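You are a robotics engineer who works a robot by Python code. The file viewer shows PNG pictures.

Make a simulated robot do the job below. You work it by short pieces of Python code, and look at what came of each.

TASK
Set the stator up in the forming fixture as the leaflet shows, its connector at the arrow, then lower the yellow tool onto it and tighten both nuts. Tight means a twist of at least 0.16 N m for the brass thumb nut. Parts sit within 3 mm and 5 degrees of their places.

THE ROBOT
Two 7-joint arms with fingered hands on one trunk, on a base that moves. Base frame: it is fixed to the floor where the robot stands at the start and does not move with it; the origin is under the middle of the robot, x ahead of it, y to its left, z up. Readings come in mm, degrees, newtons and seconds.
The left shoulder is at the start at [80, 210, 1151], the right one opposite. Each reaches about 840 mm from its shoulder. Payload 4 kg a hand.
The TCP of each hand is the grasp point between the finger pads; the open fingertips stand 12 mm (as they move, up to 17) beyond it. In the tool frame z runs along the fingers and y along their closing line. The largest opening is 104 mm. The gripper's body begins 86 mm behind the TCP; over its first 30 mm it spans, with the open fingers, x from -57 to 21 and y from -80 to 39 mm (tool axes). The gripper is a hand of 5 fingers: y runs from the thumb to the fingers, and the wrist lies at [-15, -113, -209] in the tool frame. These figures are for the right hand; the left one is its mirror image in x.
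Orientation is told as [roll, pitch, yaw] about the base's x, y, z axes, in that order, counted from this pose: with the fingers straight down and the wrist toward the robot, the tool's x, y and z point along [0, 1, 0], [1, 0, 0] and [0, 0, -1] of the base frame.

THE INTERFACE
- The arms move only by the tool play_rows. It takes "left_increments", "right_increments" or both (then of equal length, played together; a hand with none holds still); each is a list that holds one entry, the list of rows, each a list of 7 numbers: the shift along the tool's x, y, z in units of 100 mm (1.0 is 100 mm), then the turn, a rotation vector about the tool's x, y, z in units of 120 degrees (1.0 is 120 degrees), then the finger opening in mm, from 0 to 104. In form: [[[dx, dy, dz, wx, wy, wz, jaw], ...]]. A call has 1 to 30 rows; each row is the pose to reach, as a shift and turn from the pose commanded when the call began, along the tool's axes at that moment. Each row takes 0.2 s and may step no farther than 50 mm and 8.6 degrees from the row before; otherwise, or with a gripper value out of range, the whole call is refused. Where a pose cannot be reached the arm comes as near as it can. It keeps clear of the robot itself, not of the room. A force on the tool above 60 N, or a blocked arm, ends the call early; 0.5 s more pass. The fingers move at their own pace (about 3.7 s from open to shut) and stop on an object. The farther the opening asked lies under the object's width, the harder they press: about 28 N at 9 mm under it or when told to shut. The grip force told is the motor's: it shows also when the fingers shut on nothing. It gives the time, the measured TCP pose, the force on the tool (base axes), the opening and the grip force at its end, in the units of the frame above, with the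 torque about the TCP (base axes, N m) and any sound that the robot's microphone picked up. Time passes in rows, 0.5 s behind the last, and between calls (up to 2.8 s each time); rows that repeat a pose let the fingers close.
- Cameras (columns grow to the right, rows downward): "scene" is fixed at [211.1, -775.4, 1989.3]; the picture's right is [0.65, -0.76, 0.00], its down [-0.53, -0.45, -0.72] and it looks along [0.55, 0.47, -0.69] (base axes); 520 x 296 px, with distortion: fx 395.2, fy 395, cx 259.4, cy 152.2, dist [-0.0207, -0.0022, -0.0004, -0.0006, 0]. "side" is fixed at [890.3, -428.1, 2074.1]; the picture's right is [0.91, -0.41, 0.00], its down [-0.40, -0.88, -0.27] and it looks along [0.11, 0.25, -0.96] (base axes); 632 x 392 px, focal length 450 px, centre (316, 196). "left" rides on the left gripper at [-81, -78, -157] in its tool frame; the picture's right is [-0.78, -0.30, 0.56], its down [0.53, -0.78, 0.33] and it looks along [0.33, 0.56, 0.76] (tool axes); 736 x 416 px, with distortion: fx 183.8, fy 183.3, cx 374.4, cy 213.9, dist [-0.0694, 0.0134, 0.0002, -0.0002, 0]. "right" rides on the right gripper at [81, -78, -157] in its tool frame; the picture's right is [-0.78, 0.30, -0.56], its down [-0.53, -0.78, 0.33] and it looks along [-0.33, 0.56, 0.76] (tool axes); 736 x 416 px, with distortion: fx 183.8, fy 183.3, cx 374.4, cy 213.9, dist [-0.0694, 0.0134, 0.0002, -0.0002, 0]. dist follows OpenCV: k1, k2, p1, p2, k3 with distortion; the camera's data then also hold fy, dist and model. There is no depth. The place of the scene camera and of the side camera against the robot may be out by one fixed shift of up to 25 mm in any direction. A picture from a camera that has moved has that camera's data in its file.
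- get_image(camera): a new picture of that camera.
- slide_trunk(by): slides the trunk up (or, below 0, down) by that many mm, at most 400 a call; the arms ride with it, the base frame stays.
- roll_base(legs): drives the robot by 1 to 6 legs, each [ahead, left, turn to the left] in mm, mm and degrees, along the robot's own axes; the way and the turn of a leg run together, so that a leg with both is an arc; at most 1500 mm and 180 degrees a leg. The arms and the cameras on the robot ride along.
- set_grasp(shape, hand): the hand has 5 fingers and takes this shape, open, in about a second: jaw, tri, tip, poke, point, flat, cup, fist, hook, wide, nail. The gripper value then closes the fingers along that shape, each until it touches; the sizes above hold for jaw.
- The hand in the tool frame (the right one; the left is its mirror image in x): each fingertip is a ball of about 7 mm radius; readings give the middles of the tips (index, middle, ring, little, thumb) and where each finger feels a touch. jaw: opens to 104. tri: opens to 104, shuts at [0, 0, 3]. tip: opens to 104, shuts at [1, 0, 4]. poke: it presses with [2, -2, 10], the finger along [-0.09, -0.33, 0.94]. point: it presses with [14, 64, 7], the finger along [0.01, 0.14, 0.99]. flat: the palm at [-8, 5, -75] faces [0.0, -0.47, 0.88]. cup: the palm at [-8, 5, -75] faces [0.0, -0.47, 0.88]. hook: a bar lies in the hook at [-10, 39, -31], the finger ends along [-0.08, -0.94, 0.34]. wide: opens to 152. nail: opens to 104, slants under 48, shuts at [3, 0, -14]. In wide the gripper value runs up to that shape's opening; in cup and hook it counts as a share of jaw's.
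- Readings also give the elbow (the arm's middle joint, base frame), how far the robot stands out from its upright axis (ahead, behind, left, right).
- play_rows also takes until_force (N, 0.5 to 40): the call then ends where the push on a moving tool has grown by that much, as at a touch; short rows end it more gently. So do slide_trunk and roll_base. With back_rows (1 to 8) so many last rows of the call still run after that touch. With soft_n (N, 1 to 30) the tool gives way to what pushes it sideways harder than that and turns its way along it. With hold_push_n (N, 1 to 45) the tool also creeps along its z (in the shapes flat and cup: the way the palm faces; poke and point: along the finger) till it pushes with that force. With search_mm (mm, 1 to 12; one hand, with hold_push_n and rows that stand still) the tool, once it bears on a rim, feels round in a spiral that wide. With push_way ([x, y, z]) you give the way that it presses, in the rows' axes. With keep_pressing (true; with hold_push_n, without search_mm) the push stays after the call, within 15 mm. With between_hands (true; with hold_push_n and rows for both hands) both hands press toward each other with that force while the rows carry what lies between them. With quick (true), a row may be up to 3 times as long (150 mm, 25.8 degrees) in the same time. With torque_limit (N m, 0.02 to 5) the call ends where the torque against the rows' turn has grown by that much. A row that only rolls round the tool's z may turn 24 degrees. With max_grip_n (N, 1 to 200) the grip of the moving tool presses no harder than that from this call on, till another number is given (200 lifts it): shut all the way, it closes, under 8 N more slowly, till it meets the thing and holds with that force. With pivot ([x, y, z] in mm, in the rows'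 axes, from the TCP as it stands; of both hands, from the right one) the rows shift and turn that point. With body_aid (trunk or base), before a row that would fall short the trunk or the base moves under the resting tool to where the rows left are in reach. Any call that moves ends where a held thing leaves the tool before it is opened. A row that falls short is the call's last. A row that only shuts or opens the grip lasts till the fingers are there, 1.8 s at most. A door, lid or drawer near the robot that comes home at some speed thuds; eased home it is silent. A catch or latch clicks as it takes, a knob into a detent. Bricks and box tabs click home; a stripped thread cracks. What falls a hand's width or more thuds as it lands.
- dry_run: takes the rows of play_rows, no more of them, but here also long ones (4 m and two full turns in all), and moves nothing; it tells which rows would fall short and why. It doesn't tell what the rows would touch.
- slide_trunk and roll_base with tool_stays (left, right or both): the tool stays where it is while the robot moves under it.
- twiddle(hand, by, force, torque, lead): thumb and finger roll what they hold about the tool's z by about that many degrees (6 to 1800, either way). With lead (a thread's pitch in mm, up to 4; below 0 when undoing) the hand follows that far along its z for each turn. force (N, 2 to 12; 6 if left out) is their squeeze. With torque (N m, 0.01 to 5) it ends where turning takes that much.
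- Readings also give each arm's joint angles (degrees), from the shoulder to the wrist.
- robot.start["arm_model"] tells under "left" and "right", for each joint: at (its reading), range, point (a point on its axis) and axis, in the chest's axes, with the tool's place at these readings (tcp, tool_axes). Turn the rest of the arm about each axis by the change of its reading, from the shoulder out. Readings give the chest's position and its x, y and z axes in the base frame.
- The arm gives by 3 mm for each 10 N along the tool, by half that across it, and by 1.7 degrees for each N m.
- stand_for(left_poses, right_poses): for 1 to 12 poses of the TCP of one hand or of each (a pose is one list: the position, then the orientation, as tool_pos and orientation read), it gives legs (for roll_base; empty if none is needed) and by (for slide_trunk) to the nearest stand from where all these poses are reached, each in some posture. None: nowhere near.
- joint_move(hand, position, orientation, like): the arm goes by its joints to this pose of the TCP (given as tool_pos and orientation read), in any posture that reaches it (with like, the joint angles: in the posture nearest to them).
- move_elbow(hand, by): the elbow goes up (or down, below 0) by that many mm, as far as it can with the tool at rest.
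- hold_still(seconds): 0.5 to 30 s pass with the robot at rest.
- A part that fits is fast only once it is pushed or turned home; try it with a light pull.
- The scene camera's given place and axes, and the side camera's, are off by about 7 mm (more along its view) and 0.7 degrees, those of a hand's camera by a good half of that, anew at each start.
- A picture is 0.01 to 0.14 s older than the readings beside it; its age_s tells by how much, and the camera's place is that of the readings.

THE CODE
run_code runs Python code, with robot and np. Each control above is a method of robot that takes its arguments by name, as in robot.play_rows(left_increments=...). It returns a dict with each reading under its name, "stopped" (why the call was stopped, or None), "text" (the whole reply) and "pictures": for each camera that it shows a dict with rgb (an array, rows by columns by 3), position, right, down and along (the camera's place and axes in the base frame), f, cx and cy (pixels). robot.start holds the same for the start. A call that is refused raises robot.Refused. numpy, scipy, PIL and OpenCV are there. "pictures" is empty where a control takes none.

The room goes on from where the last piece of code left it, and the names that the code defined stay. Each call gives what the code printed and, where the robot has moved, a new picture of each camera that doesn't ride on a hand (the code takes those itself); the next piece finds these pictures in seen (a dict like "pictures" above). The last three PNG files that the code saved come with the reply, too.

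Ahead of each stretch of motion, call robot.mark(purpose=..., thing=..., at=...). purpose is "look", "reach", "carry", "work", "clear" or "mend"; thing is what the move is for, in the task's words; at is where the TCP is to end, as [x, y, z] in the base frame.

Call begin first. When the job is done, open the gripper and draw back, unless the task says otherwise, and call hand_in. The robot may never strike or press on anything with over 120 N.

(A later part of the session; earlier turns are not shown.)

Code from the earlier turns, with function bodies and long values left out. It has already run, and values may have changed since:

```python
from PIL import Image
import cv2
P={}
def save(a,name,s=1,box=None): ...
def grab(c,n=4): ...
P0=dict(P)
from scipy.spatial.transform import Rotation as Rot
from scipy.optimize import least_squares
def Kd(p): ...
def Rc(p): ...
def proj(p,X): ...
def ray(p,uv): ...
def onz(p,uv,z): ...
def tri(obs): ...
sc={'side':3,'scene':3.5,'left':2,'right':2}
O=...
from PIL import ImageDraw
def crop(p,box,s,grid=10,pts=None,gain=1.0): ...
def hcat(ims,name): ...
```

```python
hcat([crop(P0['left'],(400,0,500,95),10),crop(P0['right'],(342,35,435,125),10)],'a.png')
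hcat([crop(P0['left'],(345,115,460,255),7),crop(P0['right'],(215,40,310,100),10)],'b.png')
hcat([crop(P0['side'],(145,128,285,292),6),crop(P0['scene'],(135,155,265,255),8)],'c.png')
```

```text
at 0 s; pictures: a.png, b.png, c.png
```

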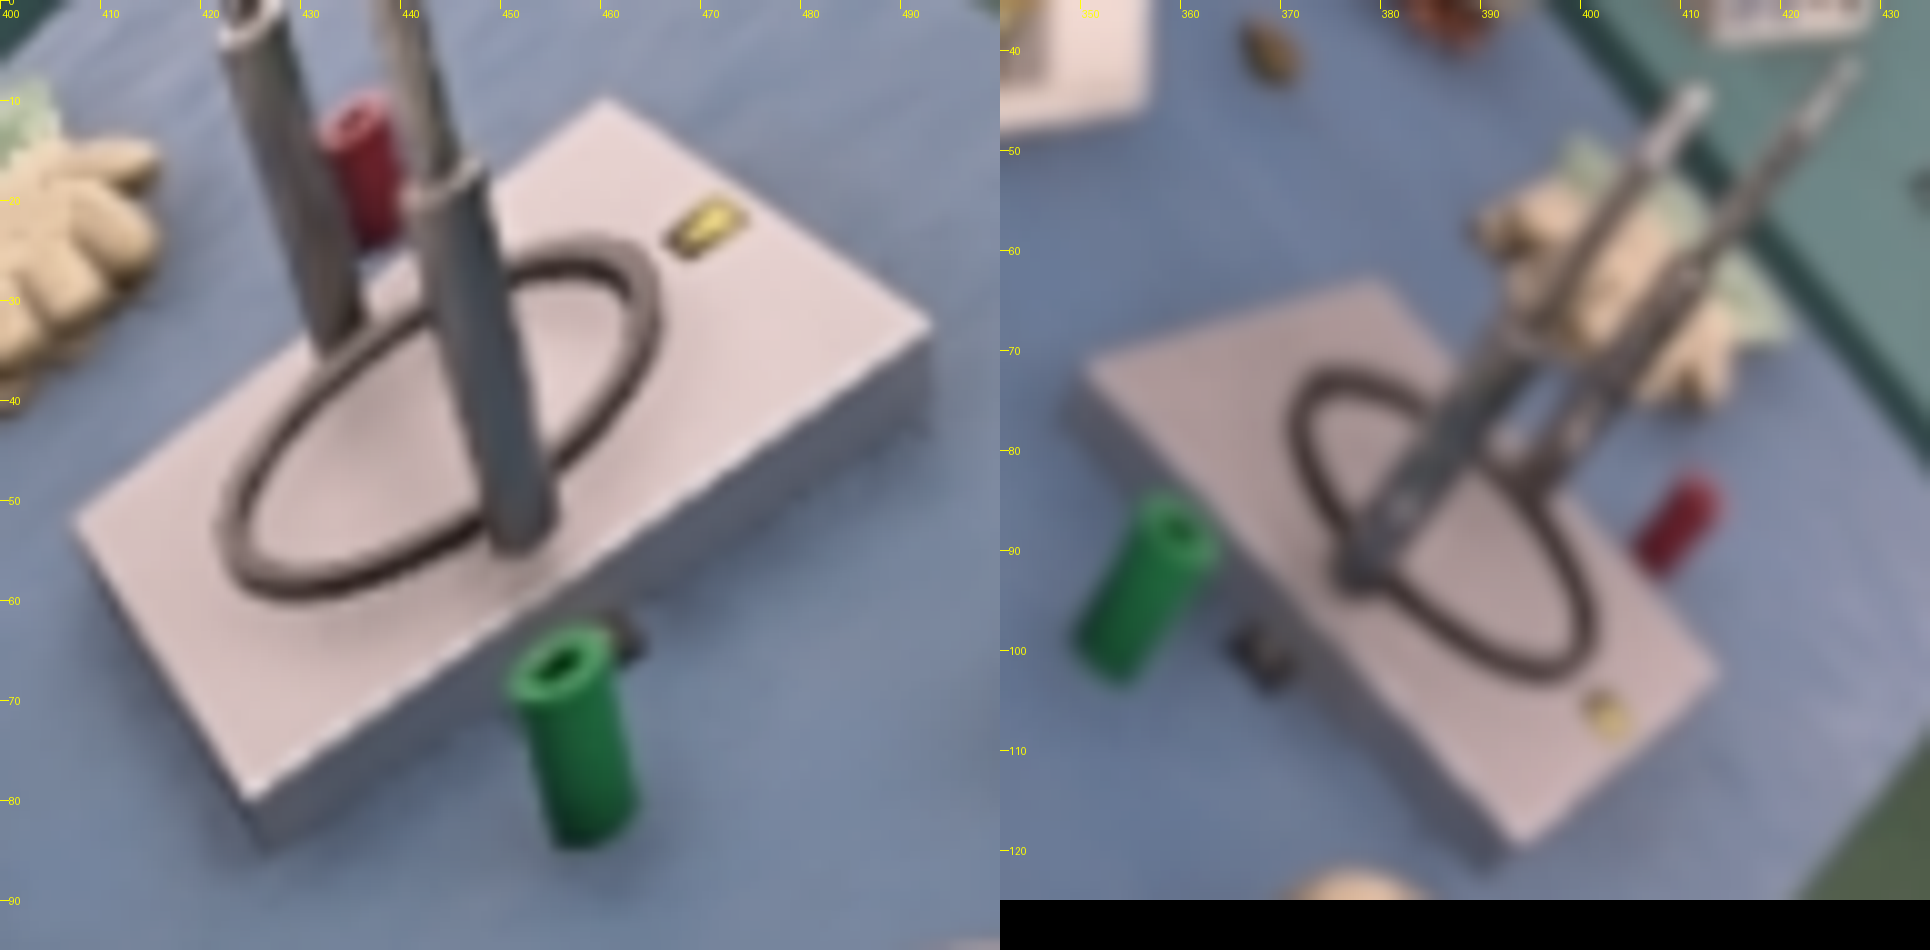

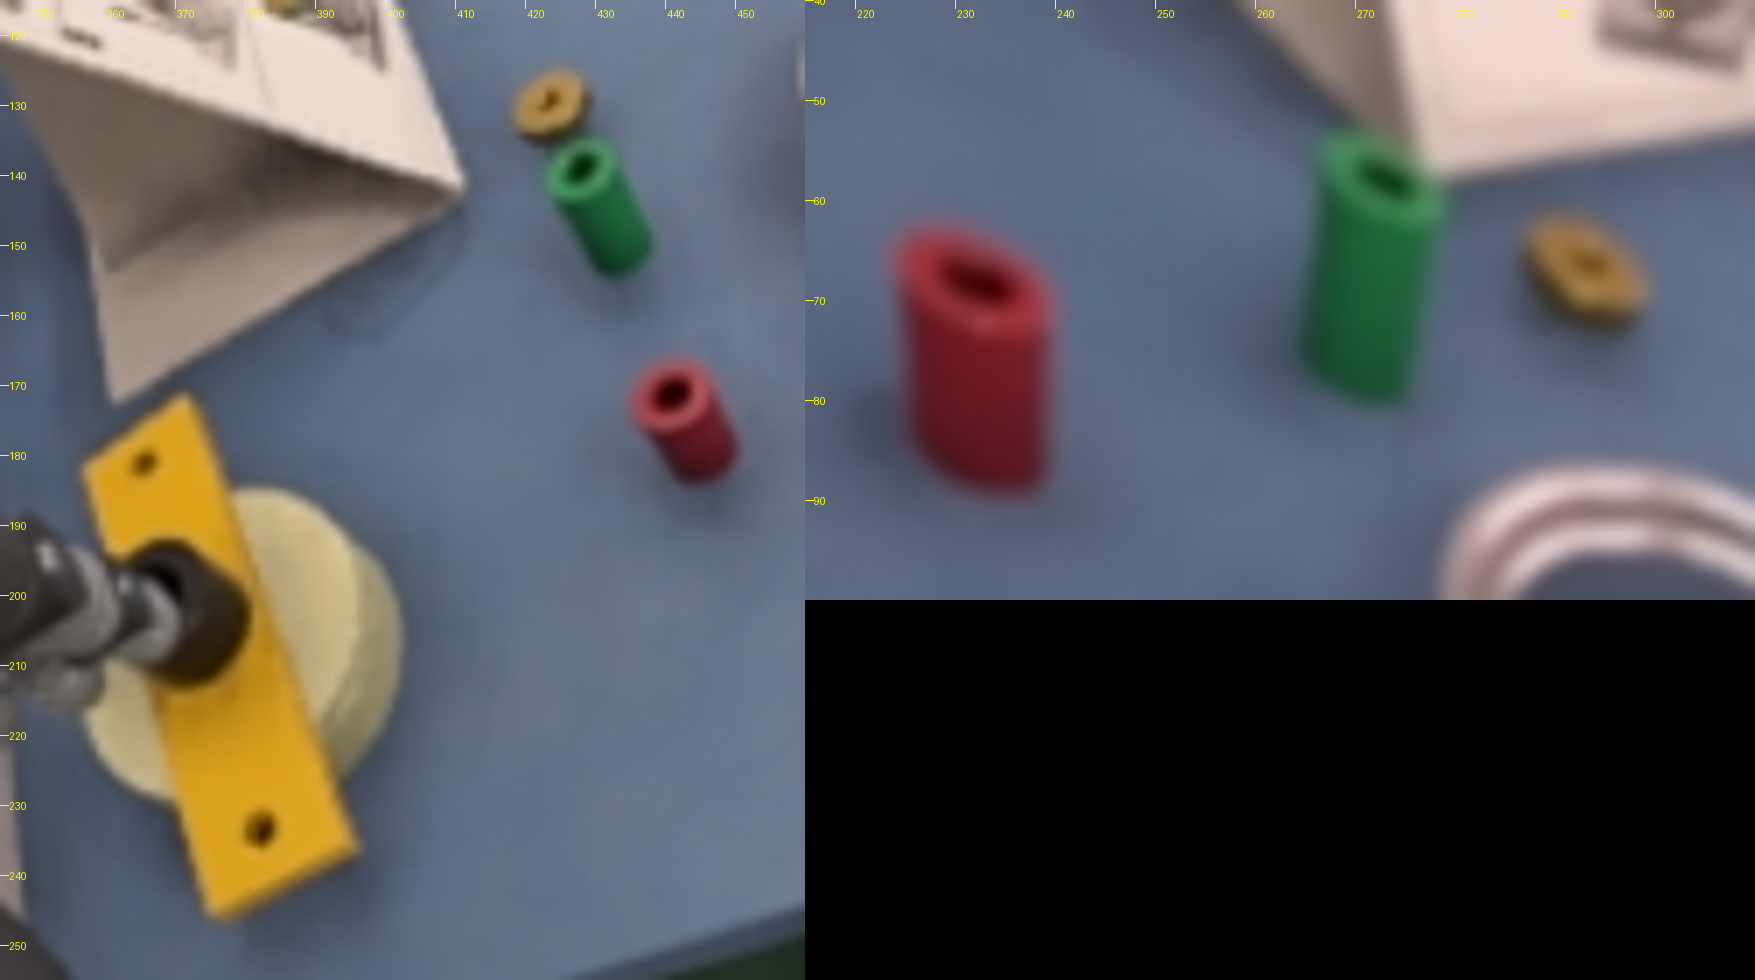

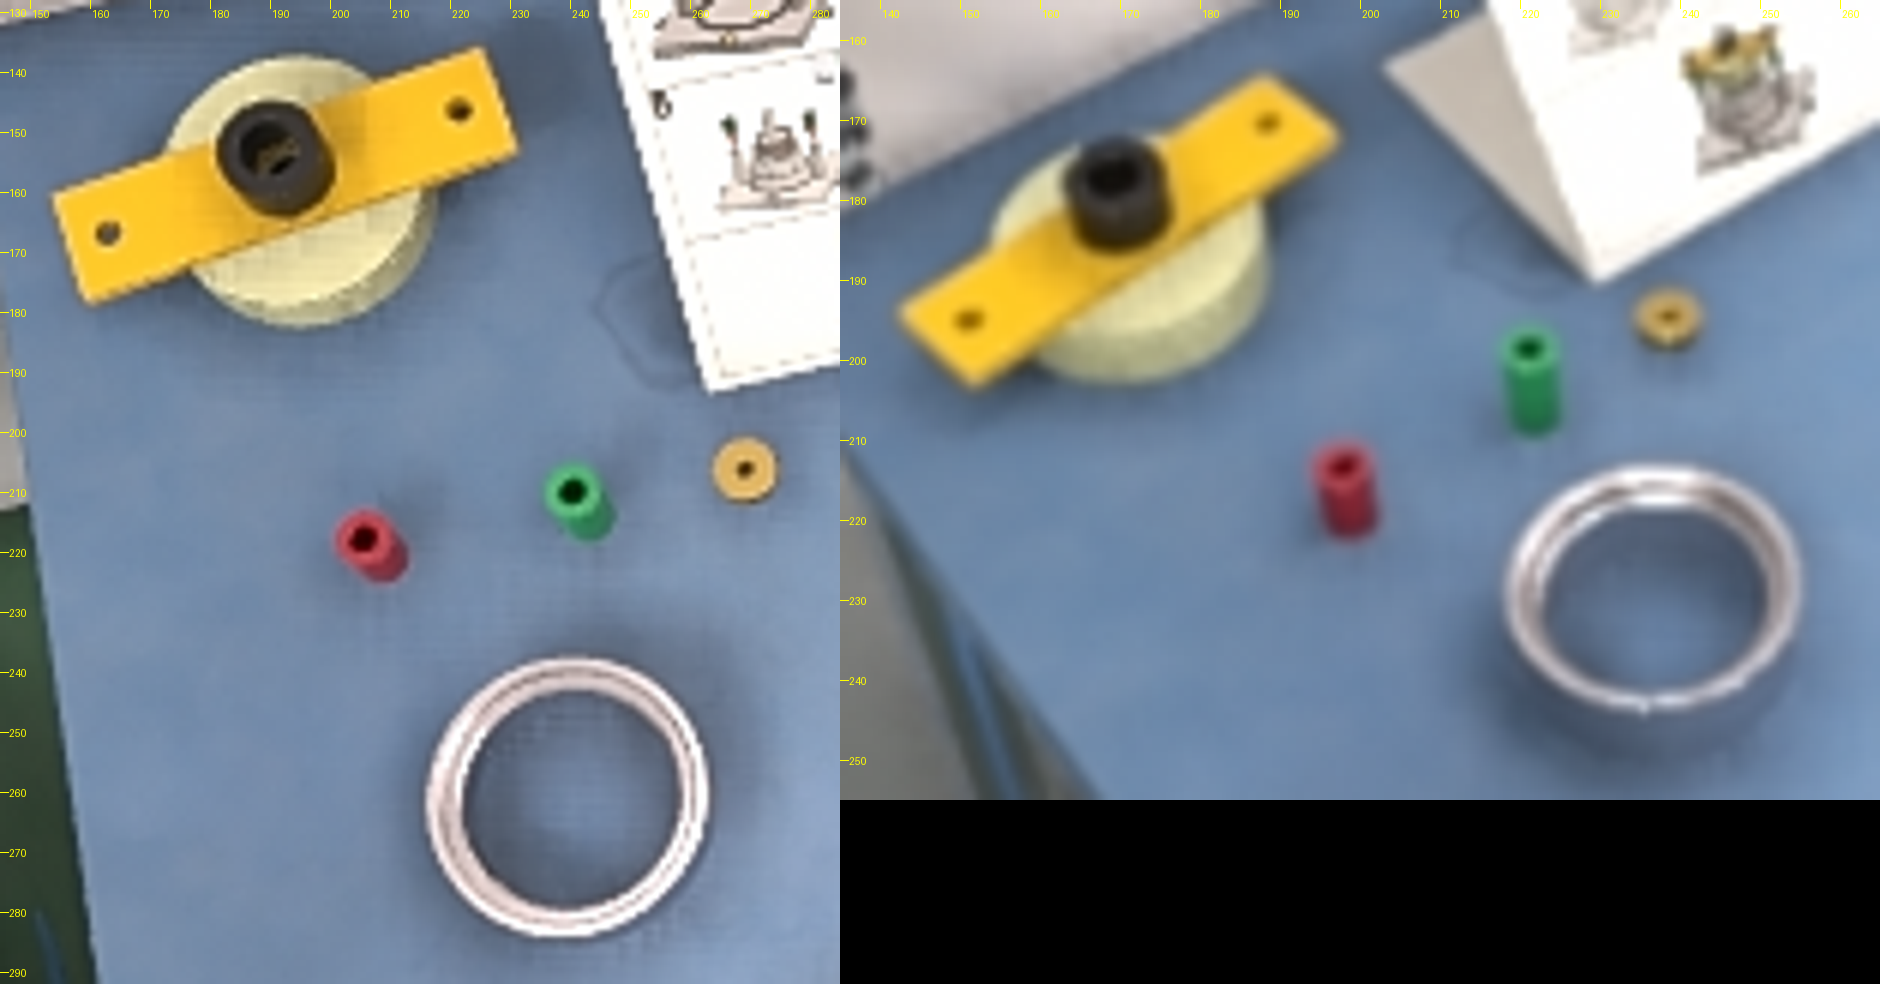

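```python
PAR={}  # name -> [value, prior mean, sigma]
def par(n,v,s=None):
    v=np.atleast_1d(np.array(v,float)); PAR[n]=[v.copy(),v.copy(),np.ones_like(v)*(1e3 if s is None else np.array(s,float))]
PIC={};OBS={};CIR={};PT={};CI={};EXTRA={}
for c in('scene','side'): par('cam_'+c,np.zeros(6),[7,7,12,.7,.7,.7])
for c in('left','right'): par('cam_'+c,np.zeros(6),[3,3,5,.4,.4,.4])
par('shift',np.zeros(3),12)
def addpic(n,c,p,s=(.4,.4,.4,.08,.08,.08)):
    PIC[n]=(c,p);OBS[n]=[];CIR[n]=[];p['R0']=Rc(p);p['cam']=c;p['name']=n
    if c in('left','right'): par('pic_'+n,np.zeros(6),s)
def cur(): return {k:v[0] for k,v in PAR.items()}
def fixp(p,c=None,V=None):
    V=V or cur(); c=c or p['cam']; e=V['cam_'+c].copy()
    if 'pic_'+p.get('name','') in V: e=e+V['pic_'+p['name']]
    R0=p['R0'] if 'R0' in p else Rc(p); q=dict(p); R=R0@Rot.from_rotvec(np.radians(e[3:])).as_matrix()
    q['position']=p['position']+R0@e[:3]+(V['shift'] if c in('scene','side') else 0)
    q['right'],q['down'],q['along']=R.T; return q
def G(n): return fixp(PIC[n][1])
def fx(V,u,v,z):
    f=V['fix'];a=np.radians(f[2]);return np.array([f[0]+u*np.cos(a)-v*np.sin(a),f[1]+u*np.sin(a)+v*np.cos(a),z])
par('fix',[1182,-306,-11]);par('T',797);par('zP',819);par('ab',[118,108]);par('d',88);par('zS',920);par('zT',1007);par('arv',-94);par('hG',50);par('hN',12);par('hR',40)
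for n,(i,j) in dict(plBL=(-1,1),plBR=(1,1),plFR=(1,-1),plFL=(-1,-1)).items():
    PT[n]=lambda V,i=i,j=j: fx(V,i*V['ab'][0],j*V['ab'][1],V['zP'][0])
    PT[n+'b']=lambda V,i=i,j=j: fx(V,i*V['ab'][0],j*V['ab'][1],V['T'][0])
for n,i in dict(L=-1,R=1).items():
    PT['post'+n]=lambda V,i=i: fx(V,i*V['d'][0],0,V['zT'][0])
    PT['sh'+n]=lambda V,i=i: fx(V,i*V['d'][0],0,V['zS'][0])
PT['arrow']=lambda V: fx(V,0,V['arv'][0],V['zP'][0])
def ontab(n,xy,h=None):
    par('p_'+n,xy); PT[n]=lambda V: np.r_[V['p_'+n],V['T'][0]+(V[h][0] if h else 0)]
def free(n,X):
    par('p_'+n,X); PT[n]=lambda V: V['p_'+n]
for n,xy in dict(tabFL=(494,-380),tabBL=(629,285),tabBR=(1888,46),tabFR=(1772,-629)).items(): ontab(n,xy)
ontab('nut1',(907,-72),'hN');ontab('nut2',(1460,-117),'hN');ontab('g1',(829,-58),'hG');ontab('g2',(992,-241),'hG');ontab('r1',(730,-36),'hR');ontab('r2',(1356,-391),'hR')
for n,X in dict(twine=(859,-365,870),lfTL=(935,125,1068),lfTR=(1353,46,1066),lfBL=(907,-25,803),lfBR=(1318,-112,809),mand=(1422,9,1036)).items(): free(n,X)
par('yt',[758,147,-3]);par('yab',[110,26]);par('yh',55);par('yk',85)
def yt(V,u,v,h):
    f=V['yt'];a=np.radians(f[2]);return np.array([f[0]+u*np.cos(a)-v*np.sin(a),f[1]+u*np.sin(a)+v*np.cos(a),V['T'][0]+h])
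PT['hL']=lambda V: yt(V,-V['d'][0],0,V['yh'][0]);PT['hR']=lambda V: yt(V,V['d'][0],0,V['yh'][0]);PT['knob']=lambda V: yt(V,0,0,V['yk'][0])
for n,(i,j) in dict(yBL=(-1,1),yBR=(1,1),yFR=(1,-1),yFL=(-1,-1)).items(): PT[n]=lambda V,i=i,j=j: yt(V,i*V['yab'][0],j*V['yab'][1],V['yh'][0])
par('ring',[770,-190]);par('hRing',40);par('rRing',65)
CI['ringtop']=lambda V:(np.r_[V['ring'],V['T'][0]+V['hRing'][0]],V['rRing'][0])
for c in P0: addpic(c+'0',c,P0[c])
def ob(pic,org,s,sig=.4,off=(0,0),**k):
    for n,uv in k.items():
        OBS[pic]=[o for o in OBS[pic] if o[0]!=n]
        OBS[pic].append((n,np.array(org)+(np.array(uv,float)-off)/s,sig))
def oc(pic,org,s,name,pts,sig=.5,off=(0,0)):
    CIR[pic]=[o for o in CIR[pic] if o[0]!=name]
    CIR[pic].append((name,np.array(org)+(np.array(pts,float)-off)/s,sig))
TH=np.linspace(0,2*np.pi,121)
def circ(c,r,n=None):
    t=TH if n is None else np.linspace(0,2*np.pi,n+1)
    return np.array(c)+r*np.c_[np.cos(t),np.sin(t),0*t]
def cdist(poly,uv):
    a=poly[:-1];b=poly[1:]-a;m=a+b/2
    i=((uv[:,None]-m[None])**2).sum(2).argmin(1);t=b[i]/np.linalg.norm(b[i],axis=1)[:,None];w=uv-a[i]
    return t[:,0]*w[:,1]-t[:,1]*w[:,0]
def picres(n,V):
    q=fixp(PIC[n][1],V=V);r=[np.zeros(0)]
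    if OBS[n]:
        uv=proj(q,[PT[o[0]](V) for o in OBS[n]]); r.append(((uv-np.array([o[1] for o in OBS[n]]))/np.array([o[2] for o in OBS[n]])[:,None]).ravel())
    for nm,uv,sg in CIR[n]:
        g=CI[nm](V); r.append(cdist(proj(q,circ(*g) if isinstance(g,tuple) else g),uv)/sg)
    return np.concatenate(r)
class Spy(dict):
    def __getitem__(s,k): s.used.add(k); return dict.__getitem__(s,k)
def solve(it=12,show=2.8):
    global COV,IDX
    names=list(PAR);IDX={};k=0
    for n in names: IDX[n]=np.arange(k,k+len(PAR[n][0]));k+=len(PAR[n][0])
    fs=[(lambda V,n=n:picres(n,V)) for n in PIC]+list(EXTRA.values())
    for _ in range(it):
        H=np.zeros((k,k));g=np.zeros(k);V=cur();cost=0;N=0
        for n in names:
            v,m,s=PAR[n];H[IDX[n],IDX[n]]+=1/s**2;g[IDX[n]]+=(v-m)/s**2
        for f in fs:
            S=Spy(V);S.used=set();r=np.atleast_1d(f(S))
            if not len(r):continue
            cols=[];J=[]
            for n in S.used:
                for i in range(len(V[n])):
                    W=dict(V);W[n]=V[n].copy();W[n][i]+=1e-3;J.append((np.atleast_1d(f(W))-r)/1e-3);cols.append(IDX[n][i])
            J=np.array(J).T;w=1/np.sqrt(1+(r/2)**2)
            H[np.ix_(cols,cols)]+=J.T@(J*w[:,None]);g[cols]+=J.T@(r*w);cost+=(r*r).sum();N+=len(r)
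        dx=-np.linalg.solve(H,g)
        for n in names: PAR[n][0]=PAR[n][0]+dx[IDX[n]]
        if abs(dx).max()<.01:break
    COV=np.linalg.inv(H);print('rms',round(np.sqrt(cost/N),2))
    V=cur()
    for n in PIC:
        q=G(n)
        for nm,uv,sg in OBS[n]:
            e=proj(q,PT[nm](V))[0]-uv
            if np.abs(e).max()>show*sg: print(' off',n,nm,e)
        for nm,uv,sg in CIR[n]:
            g=CI[nm](V);e=cdist(proj(q,circ(*g) if isinstance(g,tuple) else g),uv)
            if np.abs(e).max()>show*sg: print(' off',n,nm,e)
def rep(*ns):
    for n in (ns or [n for n in PAR if not n.startswith('pic_')]): print(n,np.round(PAR[n][0],2).tolist(),'+-',np.round(np.sqrt(np.diag(COV)[IDX[n]]),1).tolist())
def W(n): return PT[n](cur())
for k,o in O.items():
    for c,uv in o.items():
        if (k,c) in[('tabBL','left'),('lfBL','right')]: continue
        ob(c+'0',(0,0),sc[c],.7,**{k:uv})
ob('side0',(335,185),8,.3,plBL=(40,222),plBR=(677,70),plFR=(864,656),plFL=(202,826),arrow=(520,693),shL=(231,441),shR=(756,314))
ob('side0',(335,185),8,.6,postL=(257,380),postR=(822,248))
ob('scene0',(283,130),10,.3,(920,0),plBL=(970,503),plBR=(1392,243),plFR=(1798,544),plFL=(1366,852),arrow=(1556,661),g2=(963,677),r2=(1806,333),shL=(1247,452),shR=(1577,241))
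ob('scene0',(283,130),10,.6,(920,0),postL=(1267,284),postR=(1607,77))
ob('left0',(400,0),10,.3,plBL=(248,803),plBR=(72,519),plFR=(604,95),plFL=(936,323),arrow=(706,228),g2=(562,663),r2=(355,122),plBLb=(262,857))
ob('left0',(400,0),10,.6,shL=(443,182),shR=(254,15))
ob('right0',(342,35),10,.4,(1000,0),plBL=(1080,368),plBR=(1377,275),plFR=(1723,671),plFL=(1523,851),arrow=(1607,715),g2=(1178,528),r2=(1699,498),nut2=(1275,51))
ob('right0',(342,35),10,.7,(1000,0),postL=(1700,88),postR=(1853,58),shL=(1530,332),shR=(1695,270))
ob('left0',(345,115),7,.3,nut1=(550,101),g1=(582,168),r1=(672,394),hR=(145,462),hL=(260,828),yBR=(80,467),yFR=(185,392),yBL=(210,917),yFL=(356,845),lfBL=(465,190))
ob('right0',(215,40),10,.3,(805,0),r1=(975,281),g1=(1385,181),nut1=(1588,263))
ob('side0',(145,128),6,.3,hL=(108,233),hR=(459,110),yBL=(51,196),yBR=(483,46),yFR=(519,150),yFL=(87,303),knob=(268,150),r1=(364,539),g1=(572,491),nut1=(745,469))
ob('scene0',(135,155),8,.3,(840,0),hL=(969,320),hR=(1268,123),yBL=(896,311),yBR=(1266,71),yFR=(1341,131),yFL=(975,383),knob=(1112,175),r1=(1343,467),g1=(1529,349),nut1=(1668,316))
oc('side0',(145,128),6,'ringtop',[(426,805),(570,657),(709,792),(562,938),(470,700),(668,693),(668,895),(465,900)])
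oc('scene0',(135,155),8,'ringtop',[(1505,588),(1655,464),(1802,585),(1650,710)],off=(840,0))
oc('left0',(445,80),10,'ringtop',[(146,455),(580,142),(803,305),(380,619),(600,562),(350,219)])
oc('right0',(265,75),11,'ringtop',[(1097,255),(1280,124),(1712,470),(1550,617),(1300,543),(1550,225)],off=(950,0))
solve();rep()
```

```text
rms 0.67
 off left0 ringtop [ 0.1  0.3 -0.4  0.  -0.1 -1.5]
cam_scene [-4.54, 2.08, 1.22, -0.1, -0.16, -0.22] +- [5.2, 5.6, 8.4, 0.2, 0.2, 0.2]
cam_side [4.26, 1.49, -3.06, 0.37, -0.11, 0.29] +- [5.5, 5.6, 7.3, 0.2, 0.2, 0.2]
cam_left [-0.01, -0.72, -0.95, -0.01, 0.27, 0.09] +- [2.6, 2.3, 3.5, 0.2, 0.2, 0.2]
cam_right [-0.7, -0.02, -0.36, 0.38, -0.22, -0.14] +- [2.4, 2.5, 3.4, 0.2, 0.2, 0.2]
shift [-1.83, -1.76, -3.52] +- [6.5, 6.6, 8.2]
fix [1177.26, -304.08, -10.79] +- [7.9, 4.0, 0.2]
T [799.37] +- [5.5]
zP [820.88] +- [5.2]
ab [119.4, 109.07] +- [1.2, 1.1]
d [88.93] +- [0.9]
zS [923.25] +- [4.5]
zT [1006.17] +- [4.0]
arv [-92.84] +- [1.0]
hG [49.31] +- [1.4]
hN [12.89] +- [1.4]
hR [38.48] +- [1.3]
p_tabFL [495.08, -375.43] +- [3.1, 3.3]
p_tabBL [629.54, 311.52] +- [4.3, 5.6]
p_tabBR [1911.12, 62.05] +- [15.5, 7.2]
p_tabFR [1776.73, -623.59] +- [14.0, 7.5]
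p_nut1 [903.74, -70.39] +- [5.5, 3.1]
p_nut2 [1452.85, -116.18] +- [10.6, 4.8]
p_g1 [825.33, -57.31] +- [4.9, 3.0]
p_g2 [988.14, -239.96] +- [6.2, 3.3]
p_r1 [727.6, -34.49] +- [4.1, 2.9]
p_r2 [1362.78, -385.59] +- [9.7, 4.9]
p_twine [855.41, -362.38, 871.15] +- [5.3, 3.6, 4.9]
p_lfTL [933.25, 126.61, 1063.99] +- [5.9, 4.2, 3.9]
p_lfTR [1350.44, 46.81, 1062.12] +- [9.6, 4.9, 4.3]
p_lfBL [903.37, -23.29, 802.12] +- [5.8, 3.3, 5.7]
p_lfBR [1317.02, -106.15, 806.28] +- [9.6, 4.6, 6.4]
p_mand [1437.97, 25.33, 1008.61] +- [11.4, 6.2, 8.2]
yt [758.07, 151.47, -3.37] +- [4.5, 3.9, 0.3]
yab [109.89, 29.65] +- [1.1, 0.4]
yh [44.49] +- [1.6]
yk [75.4] +- [2.0]
ring [770.34, -186.76] +- [4.4, 2.7]
hRing [42.06] +- [1.4]
rRing [64.46] +- [0.7]
at 0 s; pictures: none, as the robot has not moved
```

```python
AM=robot.start['arm_model']
R00=np.array([[0,1,0],[1,0,0],[0,0,-1.]]).T
def Rori(o): return Rot.from_euler('xyz',o,degrees=True).as_matrix()@R00
def oriR(R): return Rot.from_matrix(R@R00.T).as_euler('xyz',degrees=True)
def rv(a,t):
    a=np.array(a)/np.linalg.norm(a);K=np.array([[0,-a[2],a[1]],[a[2],0,-a[0]],[-a[1],a[0],0]]);return np.eye(3)+np.sin(t)*K+(1-np.cos(t))*K@K
def fk(h,q):
    m=AM[h];R=np.eye(3);t=np.zeros(3);pts=[]
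    for i in range(7):
        p=np.array(m['point'][i]);pts.append(R@p+t);Ri=rv(m['axis'][i],np.radians(q[i]-m['at'][i]));t=t+R@(p-Ri@p);R=R@Ri
    return R@np.array(m['tcp'])+t,R@np.array(m['tool_axes']).T,np.array(pts)
def ik(h,p,R,q0=None,w=.03):
    m=AM[h];lo,hi=np.array(m['range']).T;mid=(lo+hi)/2;half=(hi-lo)/2
    q0=np.clip(m['at'] if q0 is None else q0,lo+1,hi-1)
    def f(q):
        a,B,_=fk(h,q);return np.r_[a-p,np.degrees(Rot.from_matrix(B@R.T).as_rotvec())*4,w*100*((q-mid)/half)**3]
    s=least_squares(f,q0,bounds=(lo,hi),max_nfev=60);return s.x,np.linalg.norm(s.fun[:6])
def B(X):
    f=cur()['fix'];a=np.radians(f[2]);d=np.array(X[:2])-f[:2];return np.r_[d[0]*np.cos(a)+d[1]*np.sin(a),-d[0]*np.sin(a)+d[1]*np.cos(a),X[2:]]
def U(u,v,z): return fx(cur(),u,v,z)
for n in PT: print(n,B(W(n)))
print('ring',B(cur()['ring']))
st,e=tri([(G('side0'),(527.5,102.5)),(G('scene0'),(360,88.5))]);print('stator top',st,B(st),e)
for z in (880,890,900): print(z,[B(onz(G('side0'),uv,z)) for uv in[(504,107),(524,126),(541,117),(519,86.5),(509,98)]])
for z in (100,200): print('base',[onz(G('side0'),np.array(uv)/3,z) for uv in[(455,965),(405,825),(222,760),(360,1110)]])
print(tri([(G('side0'),np.array((222,760))/3),(G('left0'),np.array((1000,815))/2)]))
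print(tri([(G('side0'),np.array((405,825))/3),(G('left0'),np.array((1020,683))/2)]))
for h in AM:
    pts=np.array(AM[h]['point']);print(np.linalg.norm(pts[3]-pts[1]),np.linalg.norm(pts[5]-pts[3]))
```

```text
plBL [-119.4  109.1  820.9]
plBLb [-119.4  109.1  799.4]
plBR [119.4 109.1 820.9]
plBRb [119.4 109.1 799.4]
plFR [ 119.4 -109.1  820.9]
plFRb [ 119.4 -109.1  799.4]
plFL [-119.4 -109.1  820.9]
plFLb [-119.4 -109.1  799.4]
postL [ -88.9   -0.  1006.2]
shL [-88.9  -0.  923.3]
postR [  88.9    0.  1006.2]
shR [ 88.9   0.  923.3]
arrow [  0.  -92.8 820.9]
tabFL [-656.8 -197.8  799.4]
tabBL [-653.3  502.2  799.4]
tabBR [652.3 497.  799.4]
tabFR [ 648.7 -201.6  799.4]
nut1 [-312.4  178.4  812.3]
nut2 [235.5 236.2 812.3]
g1 [-391.9  176.5  848.7]
g2 [-197.8   27.6  848.7]
r1 [-492.2  180.6  837.8]
r2 [197.5 -45.3 837.8]
twine [-305.2 -117.5  871.2]
lfTL [-320.3  377.4 1064. ]
lfTR [ 104.4  377.1 1062.1]
lfBL [-321.6  224.5  802.1]
lfBR [100.2 220.6 806.3]
mand [ 194.4  372.4 1008.6]
hL [-585.2  357.5  843.9]
hR [-408.9  380.5  843.9]
knob [-497.1  369.   874.8]
yBL [-609.9  384.2  843.9]
yBR [-391.9  412.6  843.9]
yFR [-384.3  353.8  843.9]
yFL [-602.2  325.4  843.9]
ring [-421.7   39.1]
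stator top [1688.3 -125.4  918.1] [468.5 271.2 918.1] [array([0.2, 0.1]), array([-0.1, -0. ])]
880 [array([420.1, 289.3, 880. ]), array([454.8, 218.4, 880. ]), array([513. , 233.5, 880. ]), array([486.7, 342.1, 880. ]), array([444.6, 313.4, 880. ])]
890 [array([414.4, 285.4, 890. ]), array([448.9, 215.1, 890. ]), array([506.5, 230. , 890. ]), array([480.5, 337.7, 890. ]), array([438.7, 309.3, 890. ])]
900 [array([408.8, 281.5, 900. ]), array([442.9, 211.7, 900. ]), array([500.1, 226.5, 900. ]), array([474.3, 333.3, 900. ]), array([432.8, 305.1, 900. ])]
base [array([ 262.7, -123.7,  100. ]), array([259.7,  92.5, 100. ]), array([ 44.3, 294.8, 100. ]), array([  82.6, -251.7,  100. ])]
base [array([ 294.6, -139.4,  200. ]), array([291.7,  65.8, 200. ]), array([ 87.3, 257.9, 200. ]), array([ 123.6, -261. ,  200. ])]
(array([150.2, 203.9, 346.3]), [array([ 0., -0.]), array([0. , 0.1])])
(array([267.6,  86.7, 123.2]), [array([ 0.1, -0.1]), array([0.2, 0.1])])
300.6711492644414 300.73333702800556
300.6633499447513 300.6784827685546
at 0 s; pictures: none, as the robot has not moved
```

```python
from scipy.spatial.transform import Slerp
S=robot.start
CMD={};JAW={'left':104,'right':104}
def meas(h,r=None):
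    r=r or S; return np.array(r[h+'_tool_pos'],float),Rori(r[h+'_orientation'])
def sync(*hs):
    for h in hs or('left','right'): CMD[h]=meas(h)
sync()
def row(h,p,R,j):
    p0,R0=CMD[h]; return [*(R0.T@(np.array(p)-p0)/100),*(np.degrees(Rot.from_matrix(R0.T@R).as_rotvec())/120),float(j)]
HEAD=90+cur()['fix'][2]
def RY(y,pitch=0,roll=0): return Rori([roll,pitch,HEAD+y])
def test(h,stand,zs,u,v,z,yaw,dry=False):
    p=np.array([v-stand[1]-4,-(u-stand[0]),z-zs]);R=Rori([0,0,yaw]);q,e=ik(h,p,R)
    s=''
    if dry:
        r=robot.dry_run(**{h+'_increments':[[row(h,p+[4,0,1150],R,104)]]});s=r['text']
    print(h,(u,v,z,yaw),'err %.1f'%e,q,'elb',fk(h,q)[2][3]+[0,0,zs],s)
tasks=[('left',-422,39,822,0),('left',0,0,845,-20),('left',0,0,1060,-20),('right',465,278,880,-95),('right',0,0,900,35),('right',0,0,1110,35),('right',194,372,990,0),('right',0,0,1200,40),('left',-392,177,835,0),('left',-89,0,1060,-20),('left',89,0,1060,-40),('left',-312,178,805,0),('right',236,236,805,0)]
for t in tasks: test(t[0],(60,-360),1300,*t[1:],dry=True)
```

```text
left (-422, 39, 822, 0) err 0.0 [ 43.9  14.   13.5  77.6  28.7 -72.  -61.9] elb [ 119.8  244.9 1004.4] every row is in reach
left fingertips at the last pose, as now bent (base frame): [[456.0, 476.0, 670.0], [457.0, 493.0, 669.0], [458.0, 510.0, 673.0], [455.0, 525.0, 692.0], [339.0, 482.0, 671.0]]
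left (0, 0, 845, -20) err 0.0 [-17.7 -15.   -8.8 108.3  -6.6 -56.9   7.3] elb [ -13.6  243.3 1015.2] every row is in reach
left fingertips at the last pose, as now bent (base frame): [[411.0, 35.0, 693.0], [418.0, 50.0, 692.0], [425.0, 66.0, 696.0], [427.0, 81.0, 715.0], [303.0, 80.0, 694.0]]
left (0, 0, 1060, -20) err 0.1 [ -61.3   18.    35.3  132.4  -13.4 -109.2   -4.8] elb [ 104.4  137.9 1009.8] every row is in reach
left fingertips at the last pose, as now bent (base frame): [[411.0, 35.0, 908.0], [418.0, 51.0, 907.0], [425.0, 66.0, 911.0], [427.0, 81.0, 930.0], [303.0, 81.0, 909.0]]
right (465, 278, 880, -95) err 0.5 [  6.5  65.7  27.7   7.6 -65.1 -73.   96.6] elb [ 342.8 -230.  1161.7] every row is in reach
right fingertips at the last pose, as now bent (base frame): [[638.0, -462.0, 728.0], [621.0, -462.0, 727.0], [604.0, -460.0, 731.0], [589.0, -457.0, 750.0], [642.0, -345.0, 729.0]]
right (0, 0, 900, 35) err 0.0 [-22.6   2.6 -22.7 105.   -5.6 -71.1  10.7] elb [  76.1 -218.  1000. ] every row is in reach
right fingertips at the last pose, as now bent (base frame): [[403.0, 99.0, 747.0], [414.0, 86.0, 746.0], [424.0, 72.0, 750.0], [431.0, 59.0, 769.0], [311.0, 27.0, 748.0]]
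right (0, 0, 1110, 35) err 0.0 [ 14.4  88.5 -84.6 118.2  56.9 -81.8  69.7] elb [ 362.3 -302.8 1291.9] right hand would fall short: row 1 (row 1: the arm would meet the other arm; short by 23.0 mm and 2.0 degrees; the last pose is in reach with the trunk moved by 200.0 mm; with body_aid the robot looks for a place from which the rows are in reach)
right fingertips at the last pose, as now bent (base frame): [[403.0, 100.0, 957.0], [414.0, 86.0, 956.0], [423.0, 72.0, 960.0], [430.0, 59.0, 979.0], [311.0, 28.0, 958.0]]
right (194, 372, 990, 0) err 0.0 [  8.9  65.5 -49.2  39.9  29.7 -59.3  23.6] elb [ 339.3 -265.1 1165. ] every row is in reach
right fingertips at the last pose, as now bent (base frame): [[789.0, -127.0, 838.0], [790.0, -144.0, 837.0], [790.0, -161.0, 841.0], [788.0, -176.0, 860.0], [672.0, -133.0, 839.0]]
right (0, 0, 1200, 40) err 0.0 [ 14.9  97.4 -69.  113.8  73.6 -87.1  58.7] elb [ 360.3 -303.7 1333. ] right hand would fall short: row 1 (row 1: the arm would meet the other arm; short by 33.0 mm and 3.0 degrees; the last pose is in reach with the trunk moved by 300.0 mm; with body_aid the robot looks for a place from which the rows are in reach)
right fingertips at the last pose, as now bent (base frame): [[399.0, 103.0, 1047.0], [411.0, 91.0, 1046.0], [422.0, 78.0, 1050.0], [430.0, 65.0, 1069.0], [314.0, 24.0, 1048.0]]
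left (-392, 177, 835, 0) err 0.0 [ 18.8  31.4  31.7  60.5  12.9 -63.6 -53.5] elb [ 215.1  246.7 1035.4] every row is in reach
left fingertips at the last pose, as now bent (base frame): [[594.0, 446.0, 683.0], [595.0, 463.0, 682.0], [596.0, 480.0, 686.0], [593.0, 495.0, 705.0], [477.0, 452.0, 684.0]]
left (-89, 0, 1060, -20) err 0.1 [   1.2   11.3   -4.5  137.4   11.6 -112.5   -8.6] elb [ 116.7  213.3 1002.1] every row is in reach
left fingertips at the last pose, as now bent (base frame): [[411.0, 124.0, 908.0], [418.0, 140.0, 907.0], [425.0, 155.0, 911.0], [427.0, 170.0, 930.0], [303.0, 170.0, 909.0]]
left (89, 0, 1060, -40) err 0.1 [   1.7   29.7  -46.2  121.8   16.9 -104.    17.4] elb [ 213.5  229.6 1032.9] every row is in reach
left fingertips at the last pose, as now bent (base frame): [[399.0, -70.0, 909.0], [411.0, -58.0, 908.0], [423.0, -46.0, 912.0], [430.0, -32.0, 931.0], [314.0, 9.0, 909.0]]
left (-312, 178, 805, 0) err 0.0 [ 10.3  21.5  25.1  66.3  14.3 -56.3 -41.2] elb [ 171.   219.3 1014.6] every row is in reach
left fingertips at the last pose, as now bent (base frame): [[595.0, 366.0, 653.0], [596.0, 383.0, 652.0], [597.0, 400.0, 656.0], [594.0, 415.0, 675.0], [478.0, 372.0, 654.0]]
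right (236, 236, 805, 0) err 0.0 [ 14.3  25.  -27.3  62.    3.6 -48.5  12.9] elb [ 182.9 -245.3 1021.5] every row is in reach
right fingertips at the last pose, as now bent (base frame): [[653.0, -169.0, 653.0], [654.0, -186.0, 652.0], [654.0, -203.0, 656.0], [652.0, -218.0, 675.0], [536.0, -175.0, 654.0]]
at 0 s; pictures: scene, side
```

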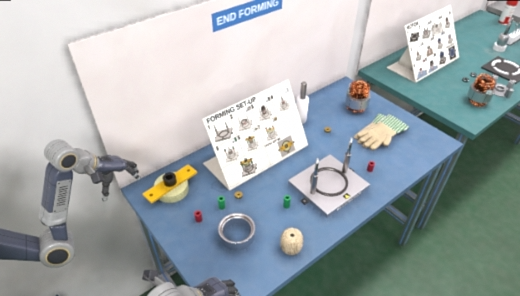

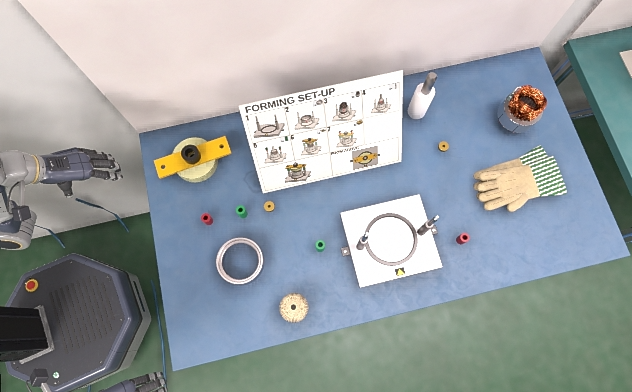

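```python
def upd(r,show=True,hs=None):
    global S
    S=r
    if show:
        print('t',r['time_s'],'stopped:',r['stopped'],'base',r.get('robot x, y, heading'),'chest',r.get('chest position'))
        for h in hs or('left','right'):
            print(' ',h,'B',B(r[h+'_tool_pos']),'ori',np.array(r[h+'_orientation'])-[0,0,HEAD],'F',r[h+'_ft_force'],'T',r[h+'_torque'],'open',r[h+'_opening'],'grip',r[h+'_finger_force'],'q',r[h+'_joint angles'])
        for k in r:
            if k not in robot.start: print('  ',k,r[k])
    return r
def legto(cur_,u,v,yaw=0):
    X=U(u,v,0)[:2]-cur_[:2];a=np.radians(cur_[2]);d=np.array([[np.cos(a),np.sin(a)],[-np.sin(a),np.cos(a)]])@X
    t=np.radians(HEAD+yaw-cur_[2])
    if abs(t)>1e-4: d=np.linalg.solve(np.array([[np.sin(t),-(1-np.cos(t))],[1-np.cos(t),np.sin(t)]])/t,d)
    return [float(d[0]),float(d[1]),float(np.degrees(t))]
robot.mark(purpose='reach',thing='support ring',at=[770,-187,825])
upd(robot.slide_trunk(by=180))
leg=legto(np.array(S['robot x, y, heading']),-600,-650);print(leg)
upd(robot.roll_base(legs=[leg]));sync()
print(B(S['robot x, y, heading']),S['stands out'])
for c in('left','right'): addpic(c+'1',c,grab(c),s=(2,2,2,.15,.15,.15))
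save(PIC['left1'][1]['rgb'],'a.png',2);save(PIC['right1'][1]['rgb'],'b.png',2)
```

```text
t 2.8 stopped: None base [0.0, 0.2, 0.1] chest [4.0, -0.9, 1331.2]
  left B [-695.8  259.3 1232.2] ori [  0.1   0.  -79.2] F [0.1, 0.0, -0.1] T [-0.01, -0.03, -0.02] open 103.7 grip 0.1 q [-27.1, 61.1, 11.9, 93.9, -23.5, -115.5, 0.3]
  right B [-679.1 -209.7 1182.1] ori [  0.2   0.2 -79.2] F [-0.1, -0.2, -0.2] T [-0.01, -0.01, -0.02] open 103.6 grip 0.0 q [44.3, 49.5, -12.4, 104.0, 32.2, -115.3, -9.6]
[-185.4386732095038, -1015.643799781073, 79.1098898556525]
t 7.8 stopped: stopped in leg 1: the robot was blocked (the scanner: something stands in the base's way); the commanded pose is now the measured one base [-8.7, -87.9, 7.0] chest [-6.6, -89.2, 1330.8]
  left B [-715.8  232.2 1233.3] ori [  0.1   0.1 -72.2] F [0.7, 0.2, 0.8] T [0.02, -0.02, 0.05] open 103.7 grip 0.1 q [-27.1, 61.1, 11.9, 93.9, -23.5, -115.6, 0.3]
  right B [-642.3 -231.7 1183.3] ori [  0.2   0.1 -72.2] F [0.4, 0.5, 0.1] T [0.02, 0.01, -0.02] open 103.6 grip 0.1 q [44.3, 49.6, -12.4, 104.1, 32.3, -115.4, -9.5]
   stops so far 1
   stopped in leg 1 the robot was blocked (the scanner: something stands in the base's way); the commanded pose is now the measured one
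[-1205.5    -9.7     7. ] [618.0, 270.0, 295.0, 446.0]
at 8 s; pictures: scene, side, a.png, b.png
```

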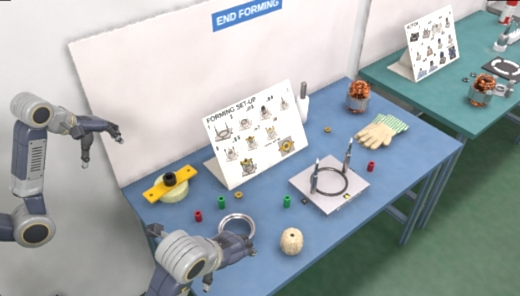

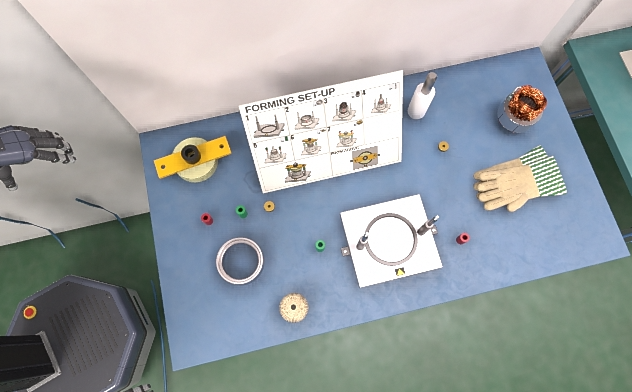

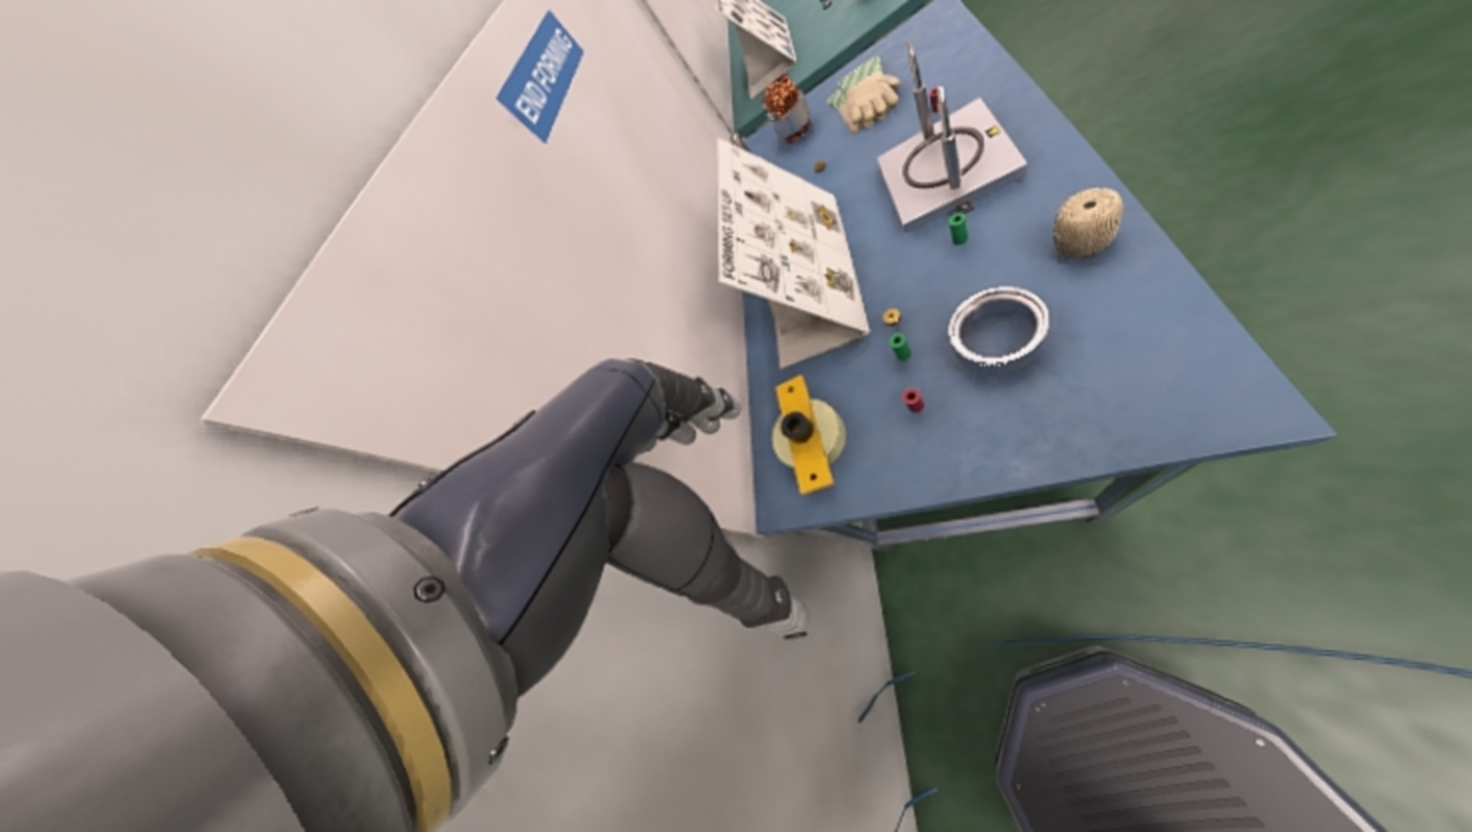

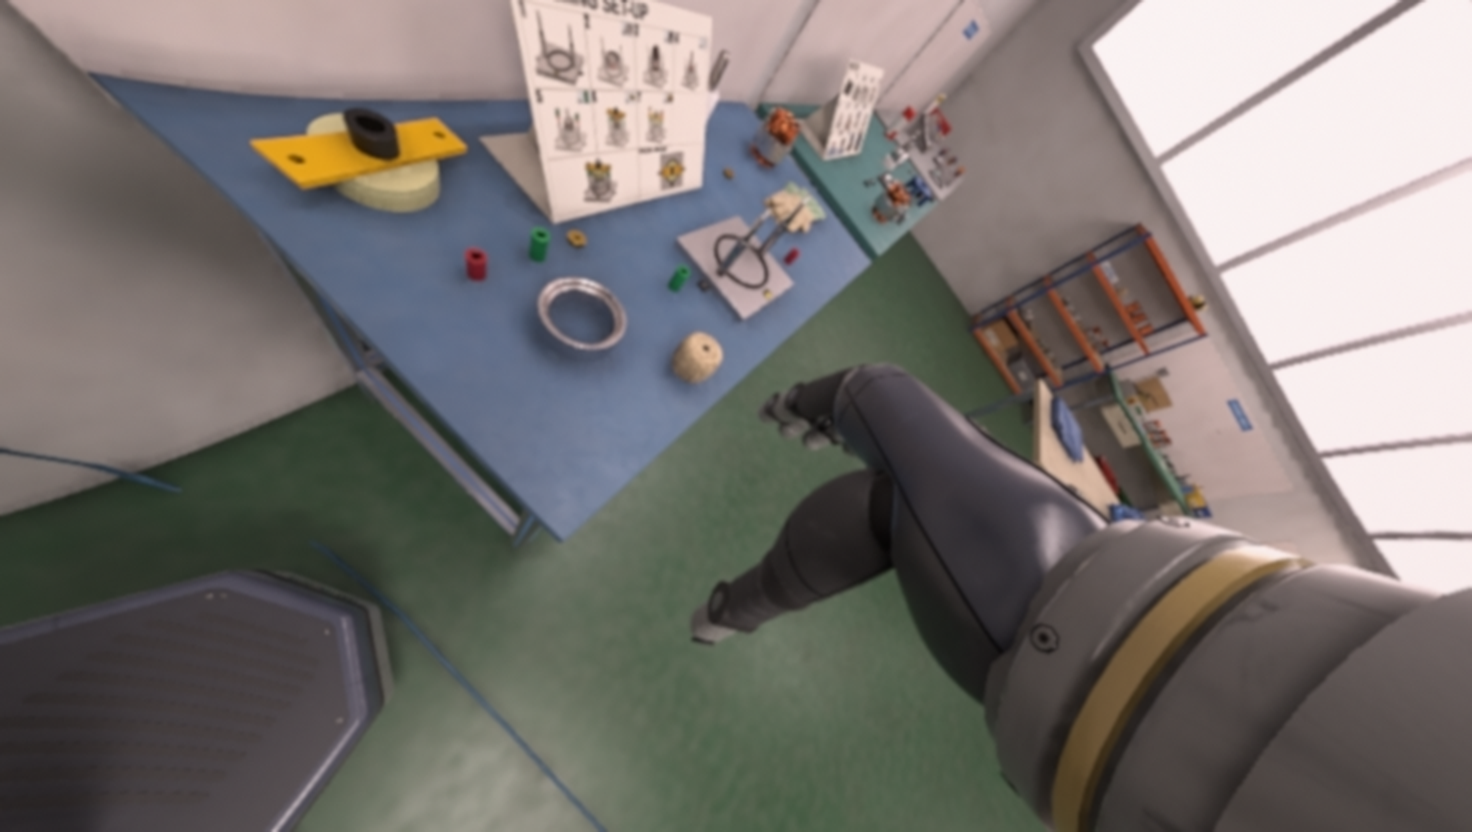

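```python
def ortho(p,u0,u1,v0,v1,z,res):
    us=np.arange(u0,u1,res)+res/2;vs=np.arange(v1,v0,-res)-res/2;uu,vv=np.meshgrid(us,vs)
    X=fx(cur(),uu.ravel(),vv.ravel(),np.full(uu.size,float(z))).T
    return samp(p,X,uu.shape)
def samp(p,X,shape):
    uv=proj(p,X)-.5;q=(X-p['position'])@Rc(p);bad=(q[:,2]<1)|(np.hypot(q[:,0],q[:,1])>3.2*q[:,2]);uv[bad]=-100
    uv=np.clip(uv,-1000,3000).astype(np.float32)
    return np.clip(cv2.remap(p['rgb'].astype(np.float32),uv[:,0].reshape(shape),uv[:,1].reshape(shape),cv2.INTER_CUBIC),0,255).astype(np.uint8)
def orth(p,u0,u1,v0,v1,z,res,grid=None,circles=()):
    im=Image.fromarray(ortho(p,u0,u1,v0,v1,z,res));d=ImageDraw.Draw(im)
    if grid:
        for u in np.arange(np.ceil(u0/grid)*grid,u1,grid):
            d.text(((u-u0)/res,0),str(int(u)),fill=(255,255,0))
            for v in np.arange(np.ceil(v0/grid)*grid,v1,grid):
                x=(u-u0)/res;y=(v1-v)/res;d.ellipse([x-1,y-1,x+1,y+1],fill=(255,255,0));d.text((0,y),str(int(v)),fill=(255,255,0))
    for u,v,r in circles: d.ellipse([(u-r-u0)/res,(v1-v-r)/res,(u+r-u0)/res,(v1-v+r)/res],outline=(255,0,255))
    return im
hcat([orth(G(n),-2000,800,-2200,700,0,3.2,200,[(-1205,-10,300)]) for n in('right0','right1')],'a.png')
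hcat([orth(G(n),-2000,800,-2200,700,0,4.5,200,[(-1205,-10,300)]) for n in('left0','left1','side0')],'b.png')
print(S['text'])
```

```text
time_s: 7.8
left_tool_pos: [517.6, 58.0, 1233.3]
left_orientation: [0.1, 0.1, 7.0]
left_ft_force: [0.7, 0.2, 0.8]
left_torque: [0.02, -0.02, 0.05]
left_opening: 103.7
left_finger_force: 0.1
left_shape: jaw
left_fingertips: [[-6.6, 58.7, 3.4], [11.6, 59.9, 4.1], [27.8, 59.9, -0.2], [43.5, 57.1, -19.4], [-0.3, -59.1, 2.2]]
left_joint angles: [-27.1, 61.1, 11.9, 93.9, -23.5, -115.6, 0.3]
left_elbow: [282.5, 38.4, 1170.5]
right_tool_pos: [502.9, -411.4, 1183.3]
right_orientation: [0.2, 0.1, 7.0]
right_ft_force: [0.4, 0.5, 0.1]
right_torque: [0.02, 0.01, -0.02]
right_opening: 103.6
right_finger_force: 0.1
right_shape: jaw
right_fingertips: [[6.5, 57.7, 3.0], [-10.9, 58.7, 4.3], [-28.3, 59.1, 0.4], [-42.8, 56.8, -19.4], [-0.1, -59.2, 1.5]]
right_joint angles: [44.3, 49.6, -12.4, 104.1, 32.3, -115.4, -9.5]
right_elbow: [265.2, -420.3, 1119.4]
trunk travel left (down, up): [-706.0, 134.0]
robot x, y, heading: [-8.7, -87.9, 7.0]
stands out: [618.0, 270.0, 295.0, 446.0]
chest position: [-6.6, -89.2, 1330.8]
chest axes: [[0.9925, 0.1224, -0.0027], [-0.1224, 0.9925, 0.0012], [0.0028, -0.0008, 1.0]]
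stops so far: 1
stopped in leg 1: the robot was blocked (the scanner: something stands in the base's way); the commanded pose is now the measured one
at 8 s; pictures: a.png, b.png
```

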